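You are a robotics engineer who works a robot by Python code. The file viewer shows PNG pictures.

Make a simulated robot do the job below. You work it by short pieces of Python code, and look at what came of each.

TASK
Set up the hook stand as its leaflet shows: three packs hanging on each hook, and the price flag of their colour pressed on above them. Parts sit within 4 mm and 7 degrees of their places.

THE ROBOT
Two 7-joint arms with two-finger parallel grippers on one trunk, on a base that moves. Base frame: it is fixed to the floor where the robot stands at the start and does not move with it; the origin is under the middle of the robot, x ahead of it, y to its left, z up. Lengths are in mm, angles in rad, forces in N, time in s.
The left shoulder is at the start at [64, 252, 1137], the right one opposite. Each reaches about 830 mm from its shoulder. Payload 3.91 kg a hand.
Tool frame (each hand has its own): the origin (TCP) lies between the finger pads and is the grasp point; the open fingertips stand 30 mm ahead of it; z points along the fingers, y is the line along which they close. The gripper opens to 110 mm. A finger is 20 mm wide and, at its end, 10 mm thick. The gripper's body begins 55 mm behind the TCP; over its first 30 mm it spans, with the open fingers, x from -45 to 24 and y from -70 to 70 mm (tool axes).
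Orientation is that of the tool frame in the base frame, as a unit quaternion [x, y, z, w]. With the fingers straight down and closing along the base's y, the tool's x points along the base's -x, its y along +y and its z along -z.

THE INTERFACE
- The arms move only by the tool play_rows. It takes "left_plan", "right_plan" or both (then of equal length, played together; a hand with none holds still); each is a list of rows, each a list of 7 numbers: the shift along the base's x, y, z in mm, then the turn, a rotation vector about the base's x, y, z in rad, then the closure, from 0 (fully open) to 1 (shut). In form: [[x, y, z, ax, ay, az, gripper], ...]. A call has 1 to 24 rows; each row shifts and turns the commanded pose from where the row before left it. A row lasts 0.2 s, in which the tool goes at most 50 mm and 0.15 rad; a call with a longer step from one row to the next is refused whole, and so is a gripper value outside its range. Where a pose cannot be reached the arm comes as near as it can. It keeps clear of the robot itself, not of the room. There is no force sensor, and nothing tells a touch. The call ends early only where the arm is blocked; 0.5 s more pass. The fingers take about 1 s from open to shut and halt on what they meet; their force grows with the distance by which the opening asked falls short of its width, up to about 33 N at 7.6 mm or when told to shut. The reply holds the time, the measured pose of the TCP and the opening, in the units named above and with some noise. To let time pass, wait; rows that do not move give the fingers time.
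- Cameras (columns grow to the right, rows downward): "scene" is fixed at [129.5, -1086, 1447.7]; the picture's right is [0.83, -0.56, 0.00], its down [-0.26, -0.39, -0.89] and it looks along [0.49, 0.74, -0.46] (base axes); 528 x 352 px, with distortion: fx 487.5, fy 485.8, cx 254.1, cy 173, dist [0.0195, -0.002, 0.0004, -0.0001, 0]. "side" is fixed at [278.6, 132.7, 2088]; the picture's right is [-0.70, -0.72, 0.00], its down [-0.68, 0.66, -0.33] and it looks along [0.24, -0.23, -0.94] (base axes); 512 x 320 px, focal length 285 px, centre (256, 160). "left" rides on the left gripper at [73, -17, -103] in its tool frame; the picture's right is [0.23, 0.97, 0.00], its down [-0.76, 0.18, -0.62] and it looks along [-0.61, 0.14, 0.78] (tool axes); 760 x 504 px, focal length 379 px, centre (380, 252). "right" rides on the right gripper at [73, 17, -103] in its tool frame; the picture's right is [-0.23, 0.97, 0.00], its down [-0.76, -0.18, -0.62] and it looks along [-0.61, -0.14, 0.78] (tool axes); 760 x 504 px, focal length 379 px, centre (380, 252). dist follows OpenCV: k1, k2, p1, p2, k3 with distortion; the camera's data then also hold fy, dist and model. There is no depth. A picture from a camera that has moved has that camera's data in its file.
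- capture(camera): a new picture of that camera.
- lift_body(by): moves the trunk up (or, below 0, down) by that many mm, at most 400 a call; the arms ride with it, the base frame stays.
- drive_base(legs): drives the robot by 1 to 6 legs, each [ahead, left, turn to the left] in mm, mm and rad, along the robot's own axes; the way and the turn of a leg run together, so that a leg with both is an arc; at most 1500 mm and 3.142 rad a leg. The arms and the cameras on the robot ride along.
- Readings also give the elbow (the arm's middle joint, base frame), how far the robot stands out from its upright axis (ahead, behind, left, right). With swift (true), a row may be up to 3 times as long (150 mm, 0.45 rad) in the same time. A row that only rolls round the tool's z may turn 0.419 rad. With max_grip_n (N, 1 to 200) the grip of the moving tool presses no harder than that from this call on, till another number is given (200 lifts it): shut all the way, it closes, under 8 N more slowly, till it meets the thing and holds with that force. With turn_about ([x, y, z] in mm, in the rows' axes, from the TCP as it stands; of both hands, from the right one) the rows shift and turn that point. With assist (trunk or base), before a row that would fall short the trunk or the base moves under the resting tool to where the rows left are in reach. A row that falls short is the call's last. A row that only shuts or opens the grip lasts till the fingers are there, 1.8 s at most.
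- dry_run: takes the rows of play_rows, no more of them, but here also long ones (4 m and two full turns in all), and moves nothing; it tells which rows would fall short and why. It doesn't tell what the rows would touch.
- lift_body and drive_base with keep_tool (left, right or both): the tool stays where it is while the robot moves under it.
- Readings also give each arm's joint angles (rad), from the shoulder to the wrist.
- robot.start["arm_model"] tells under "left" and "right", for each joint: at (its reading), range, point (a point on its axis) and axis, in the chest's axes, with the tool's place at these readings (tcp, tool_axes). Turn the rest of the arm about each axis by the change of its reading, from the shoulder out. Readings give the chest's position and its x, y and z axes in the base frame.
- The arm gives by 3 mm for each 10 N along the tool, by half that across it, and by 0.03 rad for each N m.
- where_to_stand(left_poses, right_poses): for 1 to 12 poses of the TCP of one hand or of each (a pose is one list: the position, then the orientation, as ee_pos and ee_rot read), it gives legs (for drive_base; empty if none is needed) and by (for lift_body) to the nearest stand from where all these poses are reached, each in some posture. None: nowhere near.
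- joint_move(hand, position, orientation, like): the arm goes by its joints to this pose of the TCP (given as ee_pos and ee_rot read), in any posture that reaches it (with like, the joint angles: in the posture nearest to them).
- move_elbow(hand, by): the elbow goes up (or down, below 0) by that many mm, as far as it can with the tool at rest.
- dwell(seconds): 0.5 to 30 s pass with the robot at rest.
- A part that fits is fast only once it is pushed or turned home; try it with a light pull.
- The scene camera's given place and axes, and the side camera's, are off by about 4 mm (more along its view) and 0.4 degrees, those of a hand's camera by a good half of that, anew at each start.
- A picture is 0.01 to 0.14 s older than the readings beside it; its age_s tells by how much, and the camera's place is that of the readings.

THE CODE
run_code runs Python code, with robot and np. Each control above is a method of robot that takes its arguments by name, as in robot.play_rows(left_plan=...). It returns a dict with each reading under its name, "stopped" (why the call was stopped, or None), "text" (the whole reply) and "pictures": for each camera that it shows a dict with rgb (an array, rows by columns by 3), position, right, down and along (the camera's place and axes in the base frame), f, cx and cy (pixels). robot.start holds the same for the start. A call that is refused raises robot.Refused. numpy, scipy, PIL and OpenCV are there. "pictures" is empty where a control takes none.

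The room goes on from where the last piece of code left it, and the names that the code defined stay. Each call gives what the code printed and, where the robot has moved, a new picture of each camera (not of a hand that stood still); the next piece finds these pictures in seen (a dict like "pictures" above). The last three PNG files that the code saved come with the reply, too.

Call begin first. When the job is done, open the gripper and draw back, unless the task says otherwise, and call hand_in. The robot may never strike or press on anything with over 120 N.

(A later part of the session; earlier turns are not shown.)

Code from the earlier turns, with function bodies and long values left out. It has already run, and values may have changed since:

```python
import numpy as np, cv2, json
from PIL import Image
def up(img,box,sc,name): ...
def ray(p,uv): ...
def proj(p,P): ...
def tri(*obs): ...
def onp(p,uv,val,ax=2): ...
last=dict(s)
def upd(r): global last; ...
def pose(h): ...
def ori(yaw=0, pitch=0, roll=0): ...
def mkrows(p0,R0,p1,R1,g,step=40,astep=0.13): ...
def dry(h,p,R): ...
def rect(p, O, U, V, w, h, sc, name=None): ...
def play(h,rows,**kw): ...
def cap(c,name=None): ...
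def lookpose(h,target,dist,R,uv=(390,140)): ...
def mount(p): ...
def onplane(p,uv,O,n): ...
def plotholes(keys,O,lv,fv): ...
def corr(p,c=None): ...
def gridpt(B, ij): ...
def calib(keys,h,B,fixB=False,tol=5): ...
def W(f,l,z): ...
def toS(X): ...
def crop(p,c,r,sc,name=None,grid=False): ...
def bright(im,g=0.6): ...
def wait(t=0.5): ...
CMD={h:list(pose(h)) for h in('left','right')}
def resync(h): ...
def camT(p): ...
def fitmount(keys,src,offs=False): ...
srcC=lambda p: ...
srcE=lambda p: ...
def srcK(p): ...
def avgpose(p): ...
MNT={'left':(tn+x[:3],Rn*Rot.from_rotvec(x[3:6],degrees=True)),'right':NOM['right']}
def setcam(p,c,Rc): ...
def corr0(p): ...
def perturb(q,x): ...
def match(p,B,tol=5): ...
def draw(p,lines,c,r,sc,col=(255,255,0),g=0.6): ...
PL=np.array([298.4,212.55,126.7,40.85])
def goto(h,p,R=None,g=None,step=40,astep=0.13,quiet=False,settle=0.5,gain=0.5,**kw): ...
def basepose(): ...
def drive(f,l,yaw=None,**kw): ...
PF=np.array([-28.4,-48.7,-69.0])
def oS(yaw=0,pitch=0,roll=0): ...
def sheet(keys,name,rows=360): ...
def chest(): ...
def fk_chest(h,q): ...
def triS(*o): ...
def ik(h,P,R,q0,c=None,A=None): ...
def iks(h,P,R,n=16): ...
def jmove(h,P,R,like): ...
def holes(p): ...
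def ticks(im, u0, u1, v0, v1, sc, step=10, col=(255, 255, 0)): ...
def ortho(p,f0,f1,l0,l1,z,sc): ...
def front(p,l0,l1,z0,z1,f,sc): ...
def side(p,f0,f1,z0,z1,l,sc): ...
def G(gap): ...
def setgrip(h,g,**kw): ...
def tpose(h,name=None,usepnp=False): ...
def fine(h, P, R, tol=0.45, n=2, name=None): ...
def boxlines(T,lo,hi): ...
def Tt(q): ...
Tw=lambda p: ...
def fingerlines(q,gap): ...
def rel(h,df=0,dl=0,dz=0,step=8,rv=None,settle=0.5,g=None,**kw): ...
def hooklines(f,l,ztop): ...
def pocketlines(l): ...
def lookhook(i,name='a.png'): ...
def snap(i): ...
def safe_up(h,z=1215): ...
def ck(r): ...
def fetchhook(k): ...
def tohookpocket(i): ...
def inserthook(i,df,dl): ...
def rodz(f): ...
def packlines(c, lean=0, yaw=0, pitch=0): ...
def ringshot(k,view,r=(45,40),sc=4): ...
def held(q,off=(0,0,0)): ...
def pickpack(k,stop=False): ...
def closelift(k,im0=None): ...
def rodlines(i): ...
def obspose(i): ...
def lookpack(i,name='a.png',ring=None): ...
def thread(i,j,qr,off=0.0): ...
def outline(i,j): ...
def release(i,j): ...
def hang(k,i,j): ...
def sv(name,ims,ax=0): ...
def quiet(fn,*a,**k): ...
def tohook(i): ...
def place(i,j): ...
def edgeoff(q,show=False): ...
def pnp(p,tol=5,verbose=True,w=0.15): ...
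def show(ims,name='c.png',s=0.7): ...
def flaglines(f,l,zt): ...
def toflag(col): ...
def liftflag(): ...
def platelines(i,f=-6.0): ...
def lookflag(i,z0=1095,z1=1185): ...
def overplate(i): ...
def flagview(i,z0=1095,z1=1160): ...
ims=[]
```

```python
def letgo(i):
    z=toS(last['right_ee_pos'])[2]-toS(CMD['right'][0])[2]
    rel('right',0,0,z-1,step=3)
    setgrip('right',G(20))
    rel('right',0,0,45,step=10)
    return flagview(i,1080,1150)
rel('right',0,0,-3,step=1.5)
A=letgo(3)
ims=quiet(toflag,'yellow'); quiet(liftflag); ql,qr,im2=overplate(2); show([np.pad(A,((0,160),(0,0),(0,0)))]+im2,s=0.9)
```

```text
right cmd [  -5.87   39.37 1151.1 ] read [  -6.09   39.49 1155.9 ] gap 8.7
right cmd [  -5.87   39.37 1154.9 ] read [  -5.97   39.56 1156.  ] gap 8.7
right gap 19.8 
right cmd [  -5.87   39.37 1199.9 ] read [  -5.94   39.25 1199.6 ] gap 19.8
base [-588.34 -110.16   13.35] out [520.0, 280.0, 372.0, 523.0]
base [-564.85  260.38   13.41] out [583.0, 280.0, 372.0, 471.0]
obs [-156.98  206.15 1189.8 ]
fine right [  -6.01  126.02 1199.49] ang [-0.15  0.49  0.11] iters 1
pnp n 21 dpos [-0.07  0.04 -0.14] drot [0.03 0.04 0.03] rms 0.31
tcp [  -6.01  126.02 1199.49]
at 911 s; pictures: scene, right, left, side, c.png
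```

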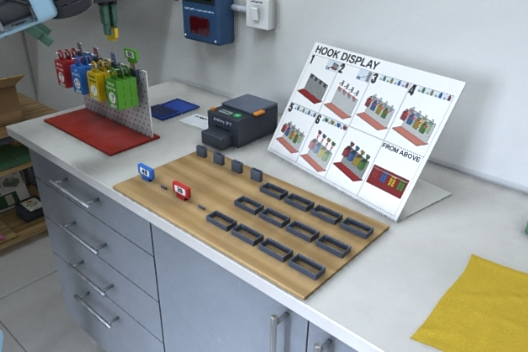

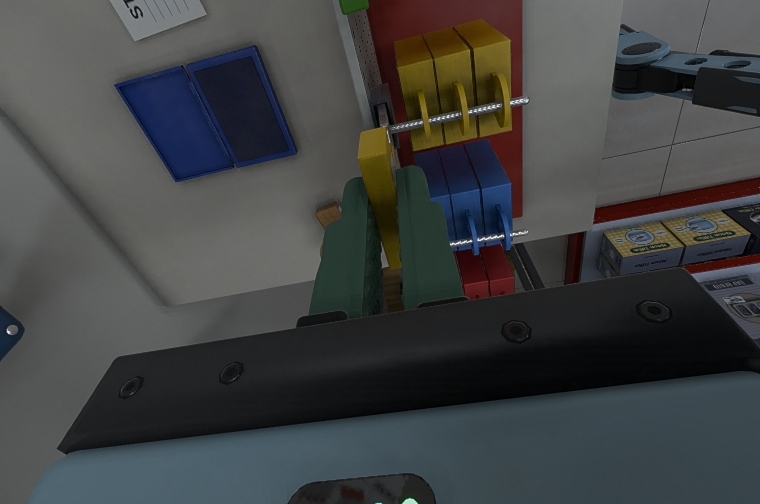

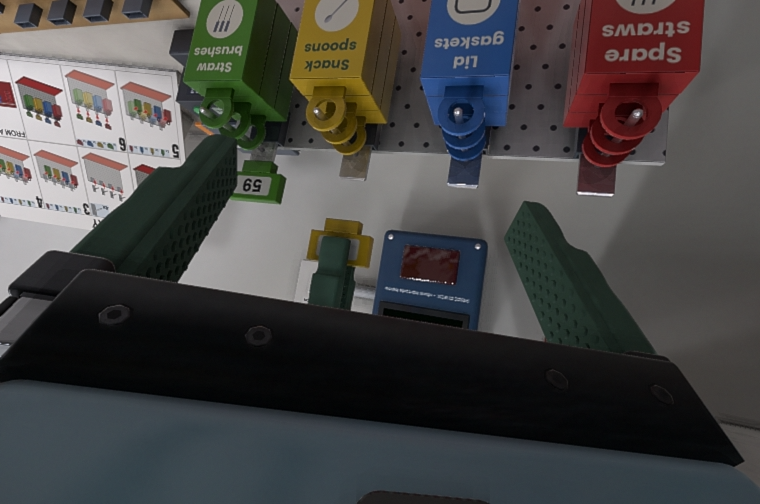

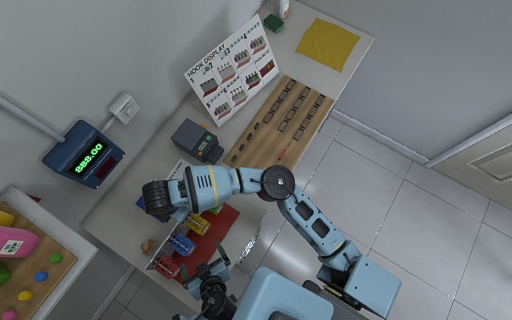

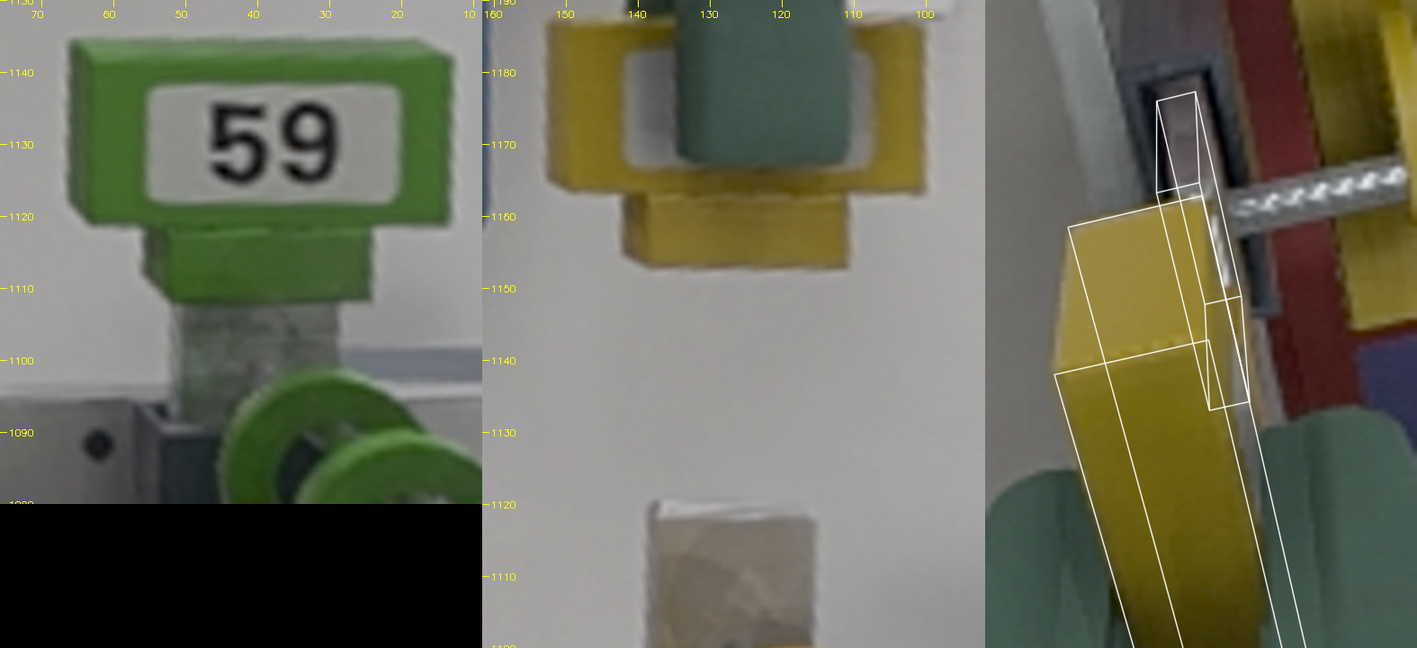

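```python
def zr(): return toS(last['right_ee_pos'])[2]
def zc(): return toS(CMD['right'][0])[2]
def pressflag(i,df,dl):
    ims=[]
    rel('right',df,dl,1167-zc(),step=10); ims.append(flagview(i,1085,1155))
    rel('right',0,0,-8,step=1.5)
    if zr()-zc()>3.2:
        ims.append(flagview(i,1085,1155)); show(ims); rel('right',0,0,10,step=3); raise RuntimeError('flag stuck at the mouth')
    rel('right',0,0,-7,step=1.5)
    rel('right',0,0,-7,step=1.5); z=zr(); print('home at',z)
    if z>1158.2:
        ims.append(flagview(i,1085,1155)); show(ims); rel('right',0,0,z-zc()-1,step=3); raise RuntimeError('not home')
    rel('right',0,0,z-zc(),step=3); ims.append(flagview(i,1085,1155))
    rel('right',0,0,2.5,step=1.5); ims.append(flagview(i,1085,1155))
    rel('right',0,0,-7.5,step=1.5)
    letgo(i); ims.append(flagview(i,1085,1155))
    show(ims,'b.png',s=0.62)
pressflag(2,-0.9,1.1)
ims=quiet(toflag,'blue'); quiet(liftflag); ql,qr,im2=overplate(1); show(im2,s=0.9)
```

```text
right cmd [  -6.9   127.46 1167.  ] read [  -6.87  125.68 1165.4 ] gap 8.6
right cmd [  -6.9   127.46 1159.  ] read [  -7.07  127.88 1158.4 ] gap 8.6
right cmd [  -6.9   127.46 1152.  ] read [  -7.08  126.96 1156.1 ] gap 8.6
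right cmd [  -6.9   127.46 1145.  ] read [  -7.5   126.96 1156.  ] gap 8.6
home at 1156.0
right cmd [  -6.9   127.46 1156.  ] read [  -6.9   127.33 1156.2 ] gap 8.6
right cmd [  -6.9   127.46 1158.5 ] read [  -6.84  127.11 1158.  ] gap 8.6
right cmd [  -6.9   127.46 1151.  ] read [  -7.2   126.48 1157.1 ] gap 8.6
right cmd [  -6.9   127.46 1156.1 ] read [  -7.01  126.43 1157.2 ] gap 8.6
right gap 19.7 
right cmd [  -6.9   127.46 1201.1 ] read [  -7.13  126.77 1200.2 ] gap 19.7
base [-586.05   71.18   13.29] out [520.0, 280.0, 367.0, 521.0]
base [-564.09  338.81   13.46] out [584.0, 280.0, 367.0, 472.0]
obs [-156.98  292.   1189.8 ]
fine right [  -6.02  214.   1199.43] ang [-0.    0.03 -0.04] iters 1
few holes
tcp [  -6.02  214.   1199.43]
at 955 s; pictures: scene, right, left, side, b.png, c.png
```

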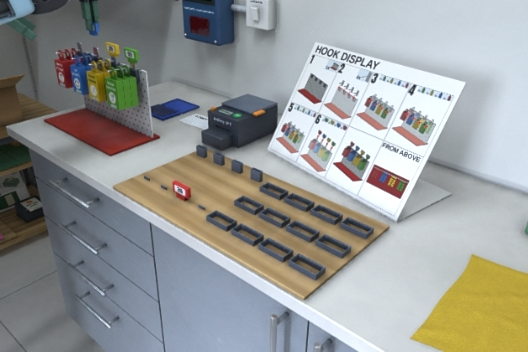

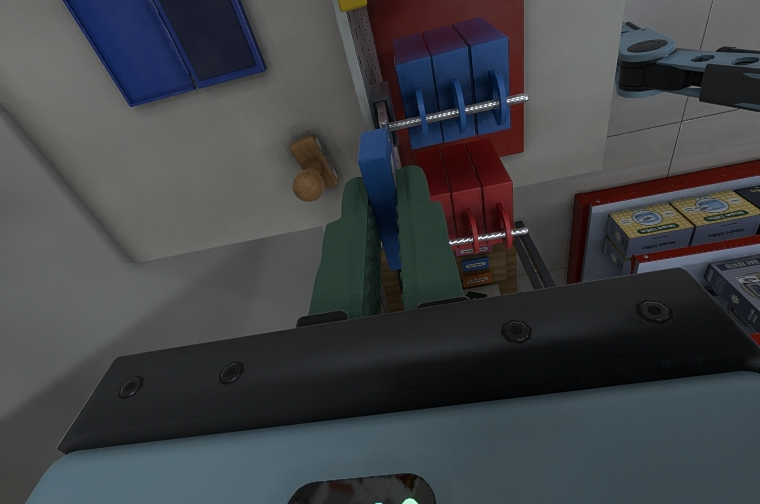

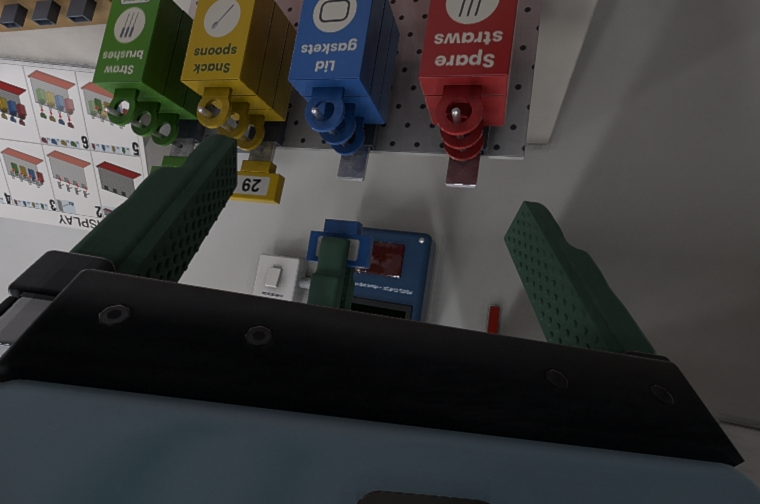

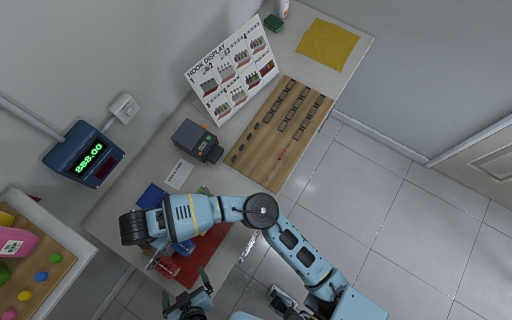

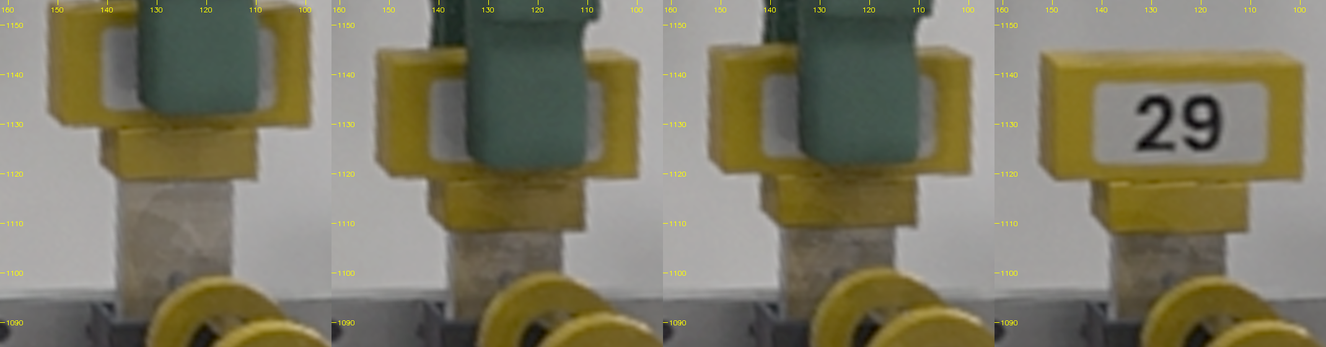

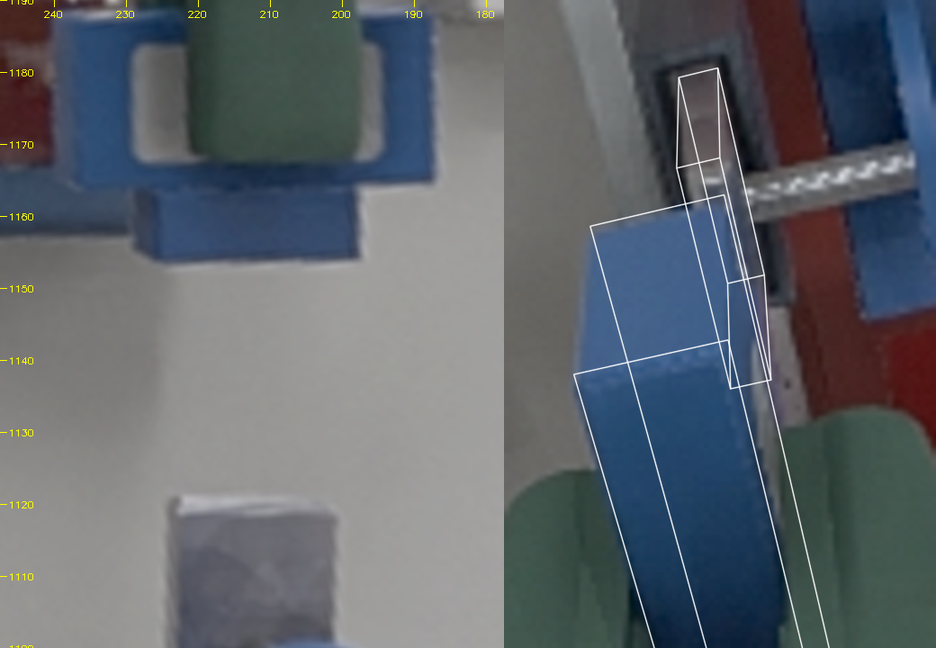

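```python
pressflag(1,-0.5,-0.6)
ims=quiet(toflag,'red'); quiet(liftflag); ql,qr,im2=overplate(0); show(im2,s=0.9)
```

```text
right cmd [  -6.51  212.68 1167.  ] read [  -7.31  212.51 1167.6 ] gap 8.7
right cmd [  -6.51  212.68 1159.  ] read [  -8.01  212.57 1158.8 ] gap 8.7
right cmd [  -6.51  212.68 1152.  ] read [  -7.45  214.08 1156.2 ] gap 8.7
right cmd [  -6.51  212.68 1145.  ] read [  -7.69  213.94 1156.1 ] gap 8.7
home at 1156.1
right cmd [  -6.51  212.68 1156.1 ] read [  -7.35  213.65 1156.3 ] gap 8.7
right cmd [  -6.51  212.68 1158.6 ] read [  -8.46  211.96 1158.9 ] gap 8.7
right cmd [  -6.51  212.68 1151.1 ] read [  -6.91  213.34 1155.5 ] gap 8.7
right cmd [  -6.51  212.68 1154.5 ] read [  -6.93  213.65 1155.6 ] gap 8.7
right gap 19.7 
right cmd [  -6.51  212.68 1199.5 ] read [  -7.44  213.67 1198.6 ] gap 19.7
base [-593.29  -41.58   14.04] out [521.0, 280.0, 370.0, 523.0]
base [-566.54  392.31   13.81] out [589.0, 280.0, 370.0, 472.0]
obs [-156.98  377.85 1189.8 ]
fine right [  -5.35  298.37 1199.25] ang [ 0.02 -0.11  0.08] iters 1
few holes
tcp [  -5.35  298.37 1199.25]
at 1003 s; pictures: scene, right, left, side, b.png, c.png
```

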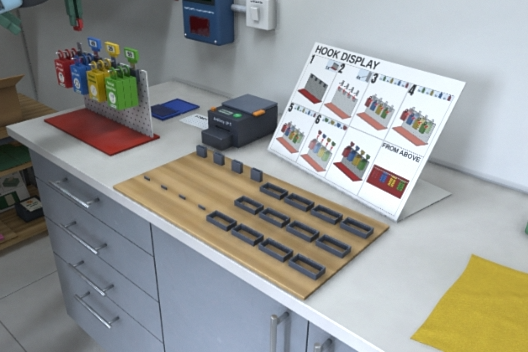

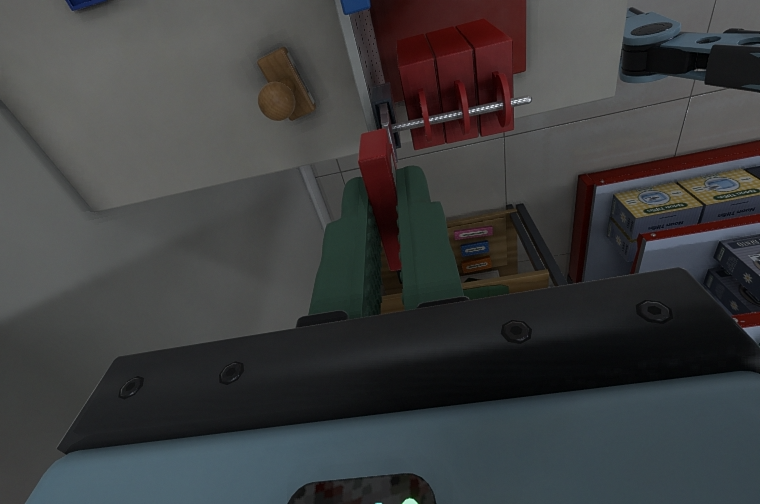

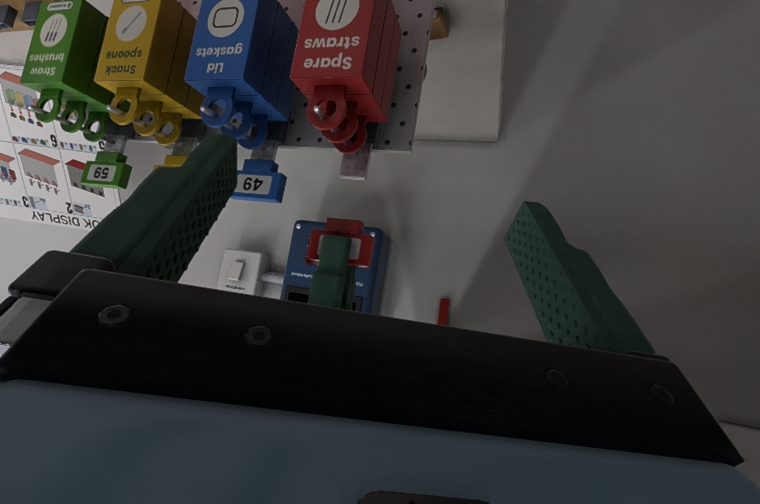

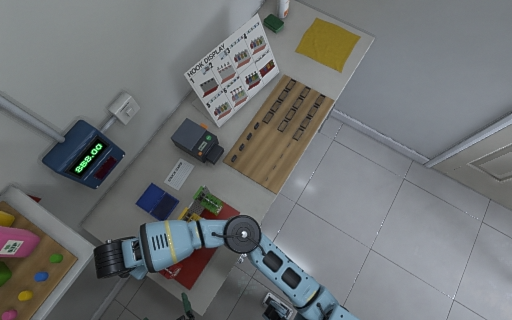

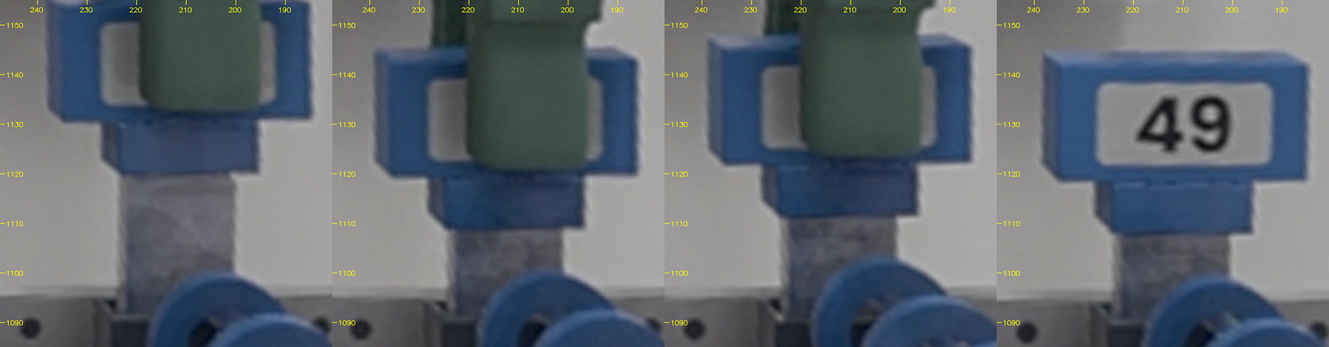

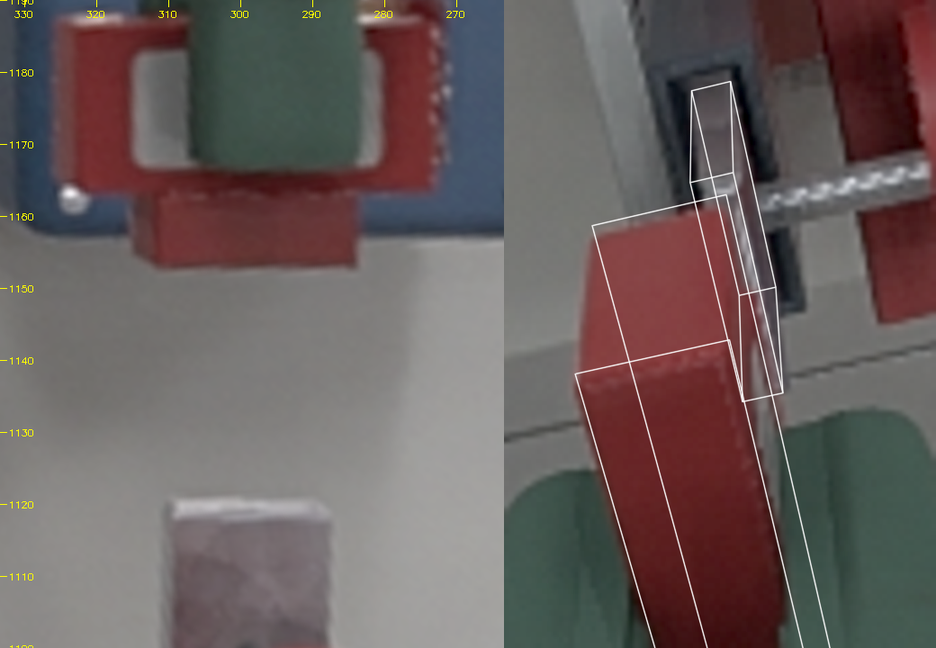

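```python
pressflag(0,-1.0,0.1)
safe_up('right',1235)
goto('left',W(-200,470,1220),oS(-45,42),quiet=True)
goto('right',W(-60,200,1235),oS(0,0),g=0.0,quiet=True)
drive(-565,330)
tops=[]
for lc in(PL[0]-43,PL[2]-43):
    R=oS(0,-15); P=W(-45,lc,1350)-R.apply(MNT['right'][0])
    t=dry('right',P,R)
    if 'every' not in t: print(t); R=oS(0,-5); P=W(-70,lc,1340)-R.apply(MNT['right'][0])
    print(toS(P)); goto('right',P,R,quiet=True,settle=1.0); tops.append(tpose('right',None,True))
ims=[]
for q,ii in zip(tops,((0,1),(2,3))):
    l1=PL[ii[0]]+38; l0=PL[ii[1]]-38
    A=ortho(q,-90,8,l0,l1,rodz(-48)-4.9-16,5)
    for i in ii:
        for f in PF: cv2.rectangle(A,(int((l1-PL[i]-24.6)*5),int((8-f-9.6)*5)),(int((l1-PL[i]+24.6)*5),int((8-f+9.6)*5)),(255,255,255),1)
    ims.append(A)
show(ims,s=1)
```

```text
right cmd [  -6.67  298.48 1167.  ] read [  -5.   299.2 1165.7] gap 8.9
right cmd [  -6.67  298.48 1159.  ] read [  -6.22  299.7  1158.  ] gap 8.9
right cmd [  -6.67  298.48 1152.  ] read [  -5.59  300.17 1155.1 ] gap 8.9
right cmd [  -6.67  298.48 1145.  ] read [  -5.68  299.78 1155.  ] gap 8.9
home at 1155.0
right cmd [  -6.67  298.48 1155.  ] read [  -5.32  300.   1155.2 ] gap 8.9
right cmd [  -6.67  298.48 1157.5 ] read [  -6.58  299.89 1156.5 ] gap 8.9
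right cmd [  -6.67  298.48 1150.  ] read [  -5.35  300.32 1156.1 ] gap 8.9
right cmd [  -6.67  298.48 1155.1 ] read [  -4.94  300.32 1156.2 ] gap 8.9
right gap 19.8 
right cmd [  -6.67  298.48 1200.1 ] read [  -5.65  298.64 1197.5 ] gap 19.8
base [-562.62  330.65   13.87] out [556.0, 280.0, 533.0, 484.0]
[   1.04  240.47 1230.23]
few holes
[   1.04   68.77 1230.23]
few holes
at 1032 s; pictures: scene, right, left, side, b.png, c.png
```

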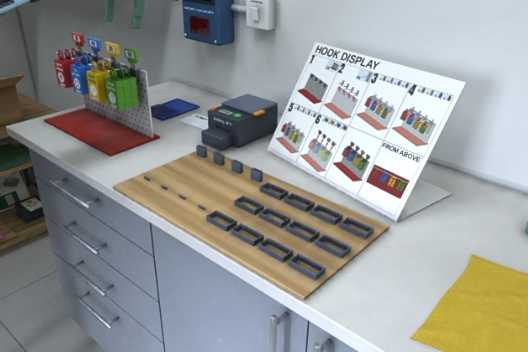

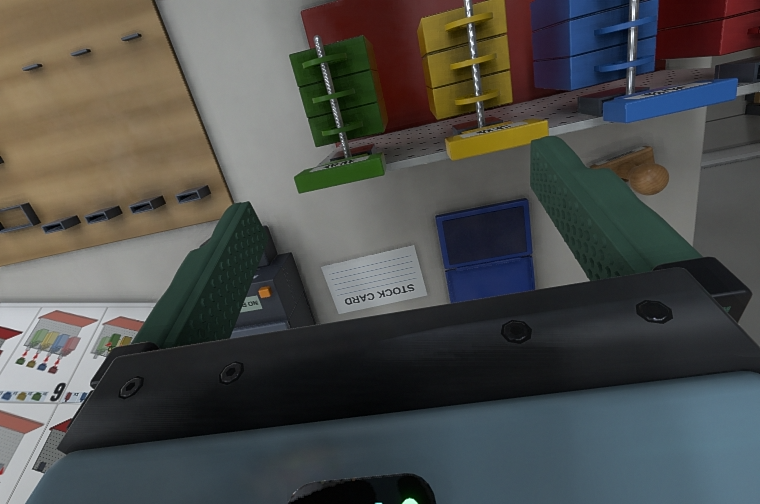

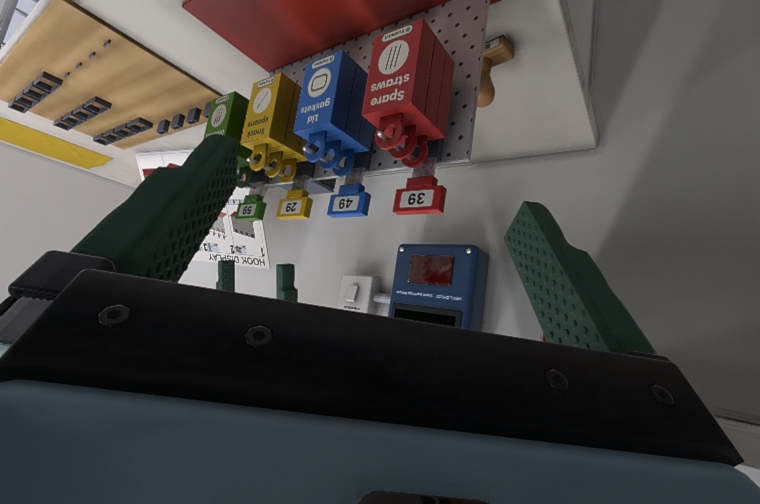

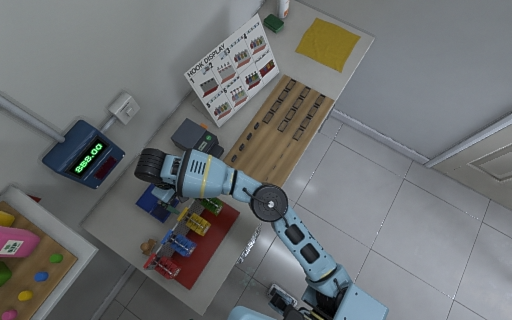

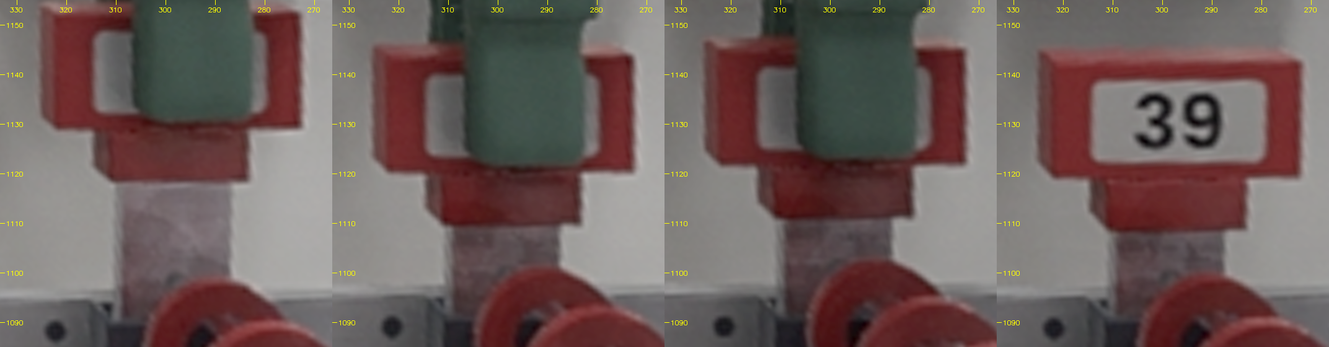

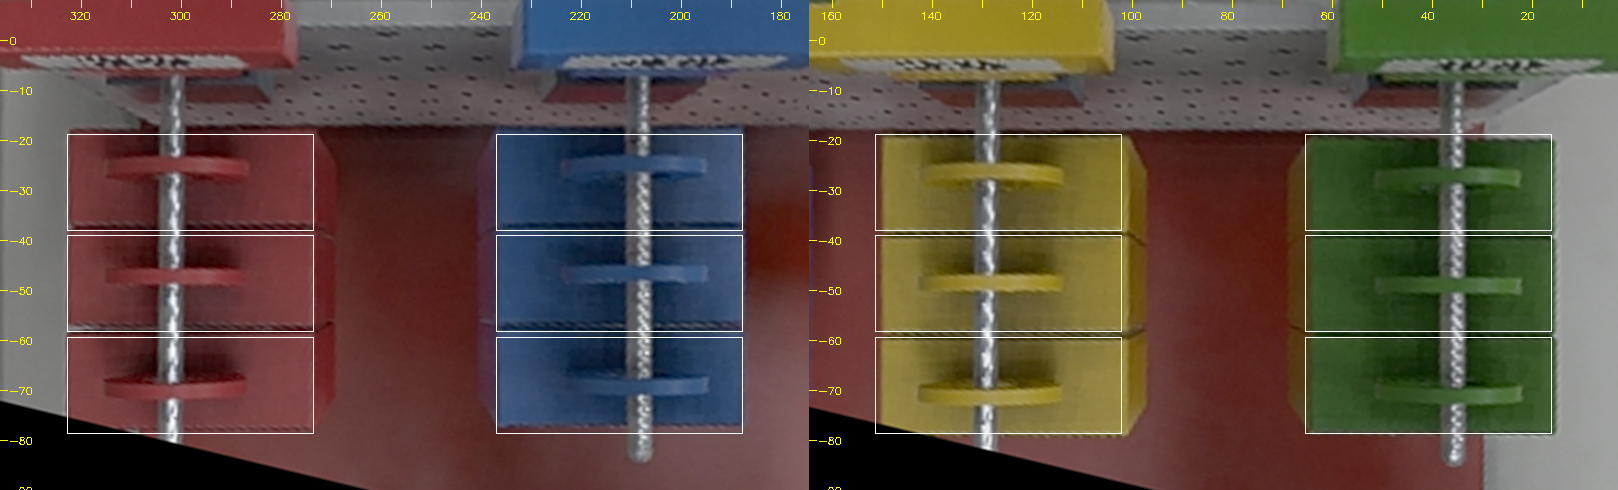

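```python
goto('right',W(-170,150,1240),oS(0,15),quiet=True,settle=1.0)
q0=tpose('right'); l0_=tpose('left')
wait(20)
q1=tpose('right'); l1_=tpose('left')
for a_,b_ in((q0,q1),(l0_,l1_)):
    g0=cv2.GaussianBlur(a_['rgb'],(0,0),1.2).astype(float); g1=cv2.GaussianBlur(b_['rgb'],(0,0),1.2).astype(float)
    d=np.abs(g0/g0.mean()-g1/g1.mean()).max(2)*g0.mean(); print('max change',d.max(),'pixels over 15:',(d>15).sum())
Image.fromarray(bright(q1['rgb'][:330,130:700][::-1,::-1],0.7)).resize((1140,660),Image.BICUBIC).save('a.png')
goto('right',W(-220,60,1250),oS(0,10),quiet=True)
drive(-640,300)
print(last['left_finger_gap'],last['right_finger_gap'],toS(last['left_ee_pos']),toS(last['right_ee_pos']))
```

```text
max change 38.34866156056668 pixels over 15: 797
max change 12.892433640587797 pixels over 15: 0
base [-638.89  301.     13.98] out [432.0, 280.0, 534.0, 601.0]
110.0 110.4 [-275.84  374.95 1219.6 ] [-297.11   28.55 1251.2 ]
at 1058 s; pictures: scene, right, left, side, a.png
```

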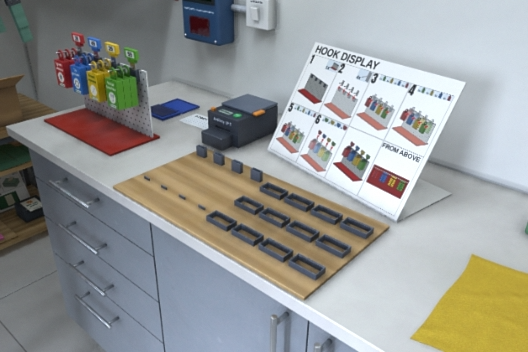

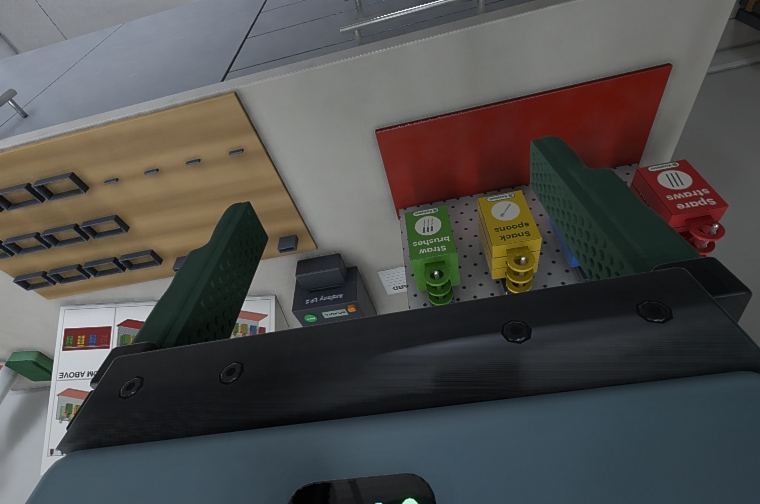

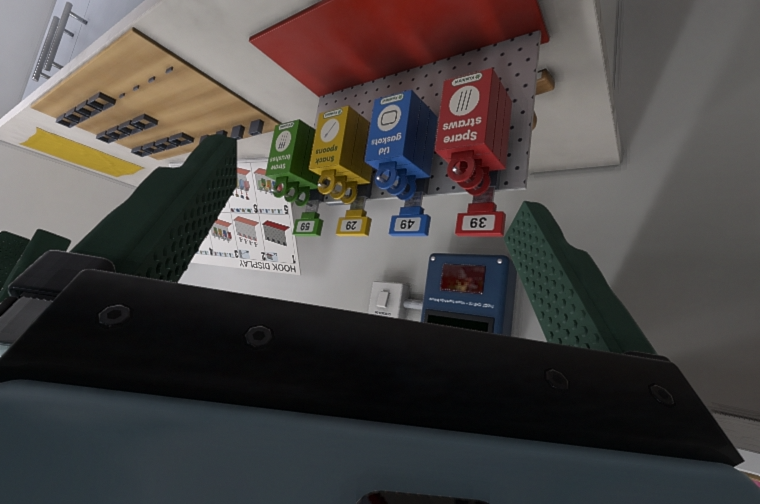

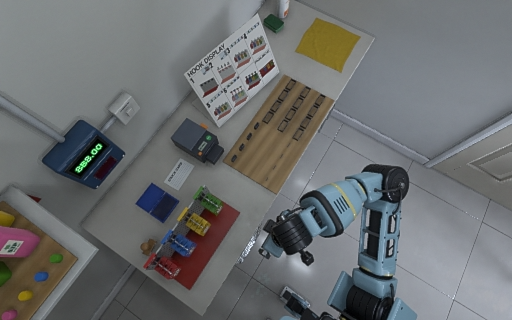

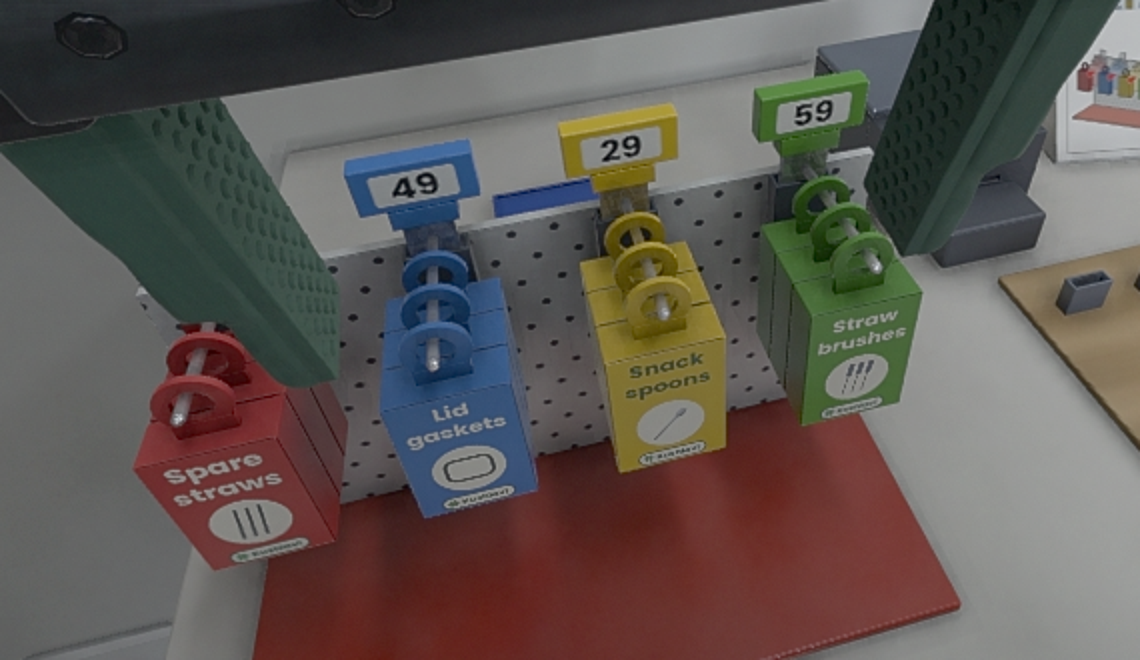

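```python
g0=cv2.cvtColor(q0['rgb'],cv2.COLOR_RGB2GRAY); g1=cv2.cvtColor(q1['rgb'],cv2.COLOR_RGB2GRAY)
for nm,X in [('green',W(-60,PL[3],1060)),('yellow',W(-60,PL[2],1060)),('blue',W(-60,PL[1],1060)),('red',W(-79,PL[0],1040)),('tray',W(10,-200,920)),('base edge',W(-135,0,905))]:
    u,v=proj(q1,X).astype(int); u=int(np.clip(u,33,726)); v=int(np.clip(v,33,470))
    a_=np.float32(g0[v-32:v+32,u-32:u+32]); b_=np.float32(g1[v-32:v+32,u-32:u+32])
    M=np.eye(2,3,dtype=np.float32)
    try: cv2.findTransformECC(a_,b_,M,cv2.MOTION_TRANSLATION); print(nm,M[:,2])
    except Exception as e: print(nm,'no fit')
```

```text
green [-0.03 -0.07]
yellow [ 0.03 -0.05]
blue [ 0.05 -0.05]
red [ 0.05 -0.04]
tray [-0.03 -0.09]
base edge [ 0.02 -0.09]
at 1058 s; pictures: none, as the robot has not moved
```

Request:
hand_in()

```text
Handed in.
```

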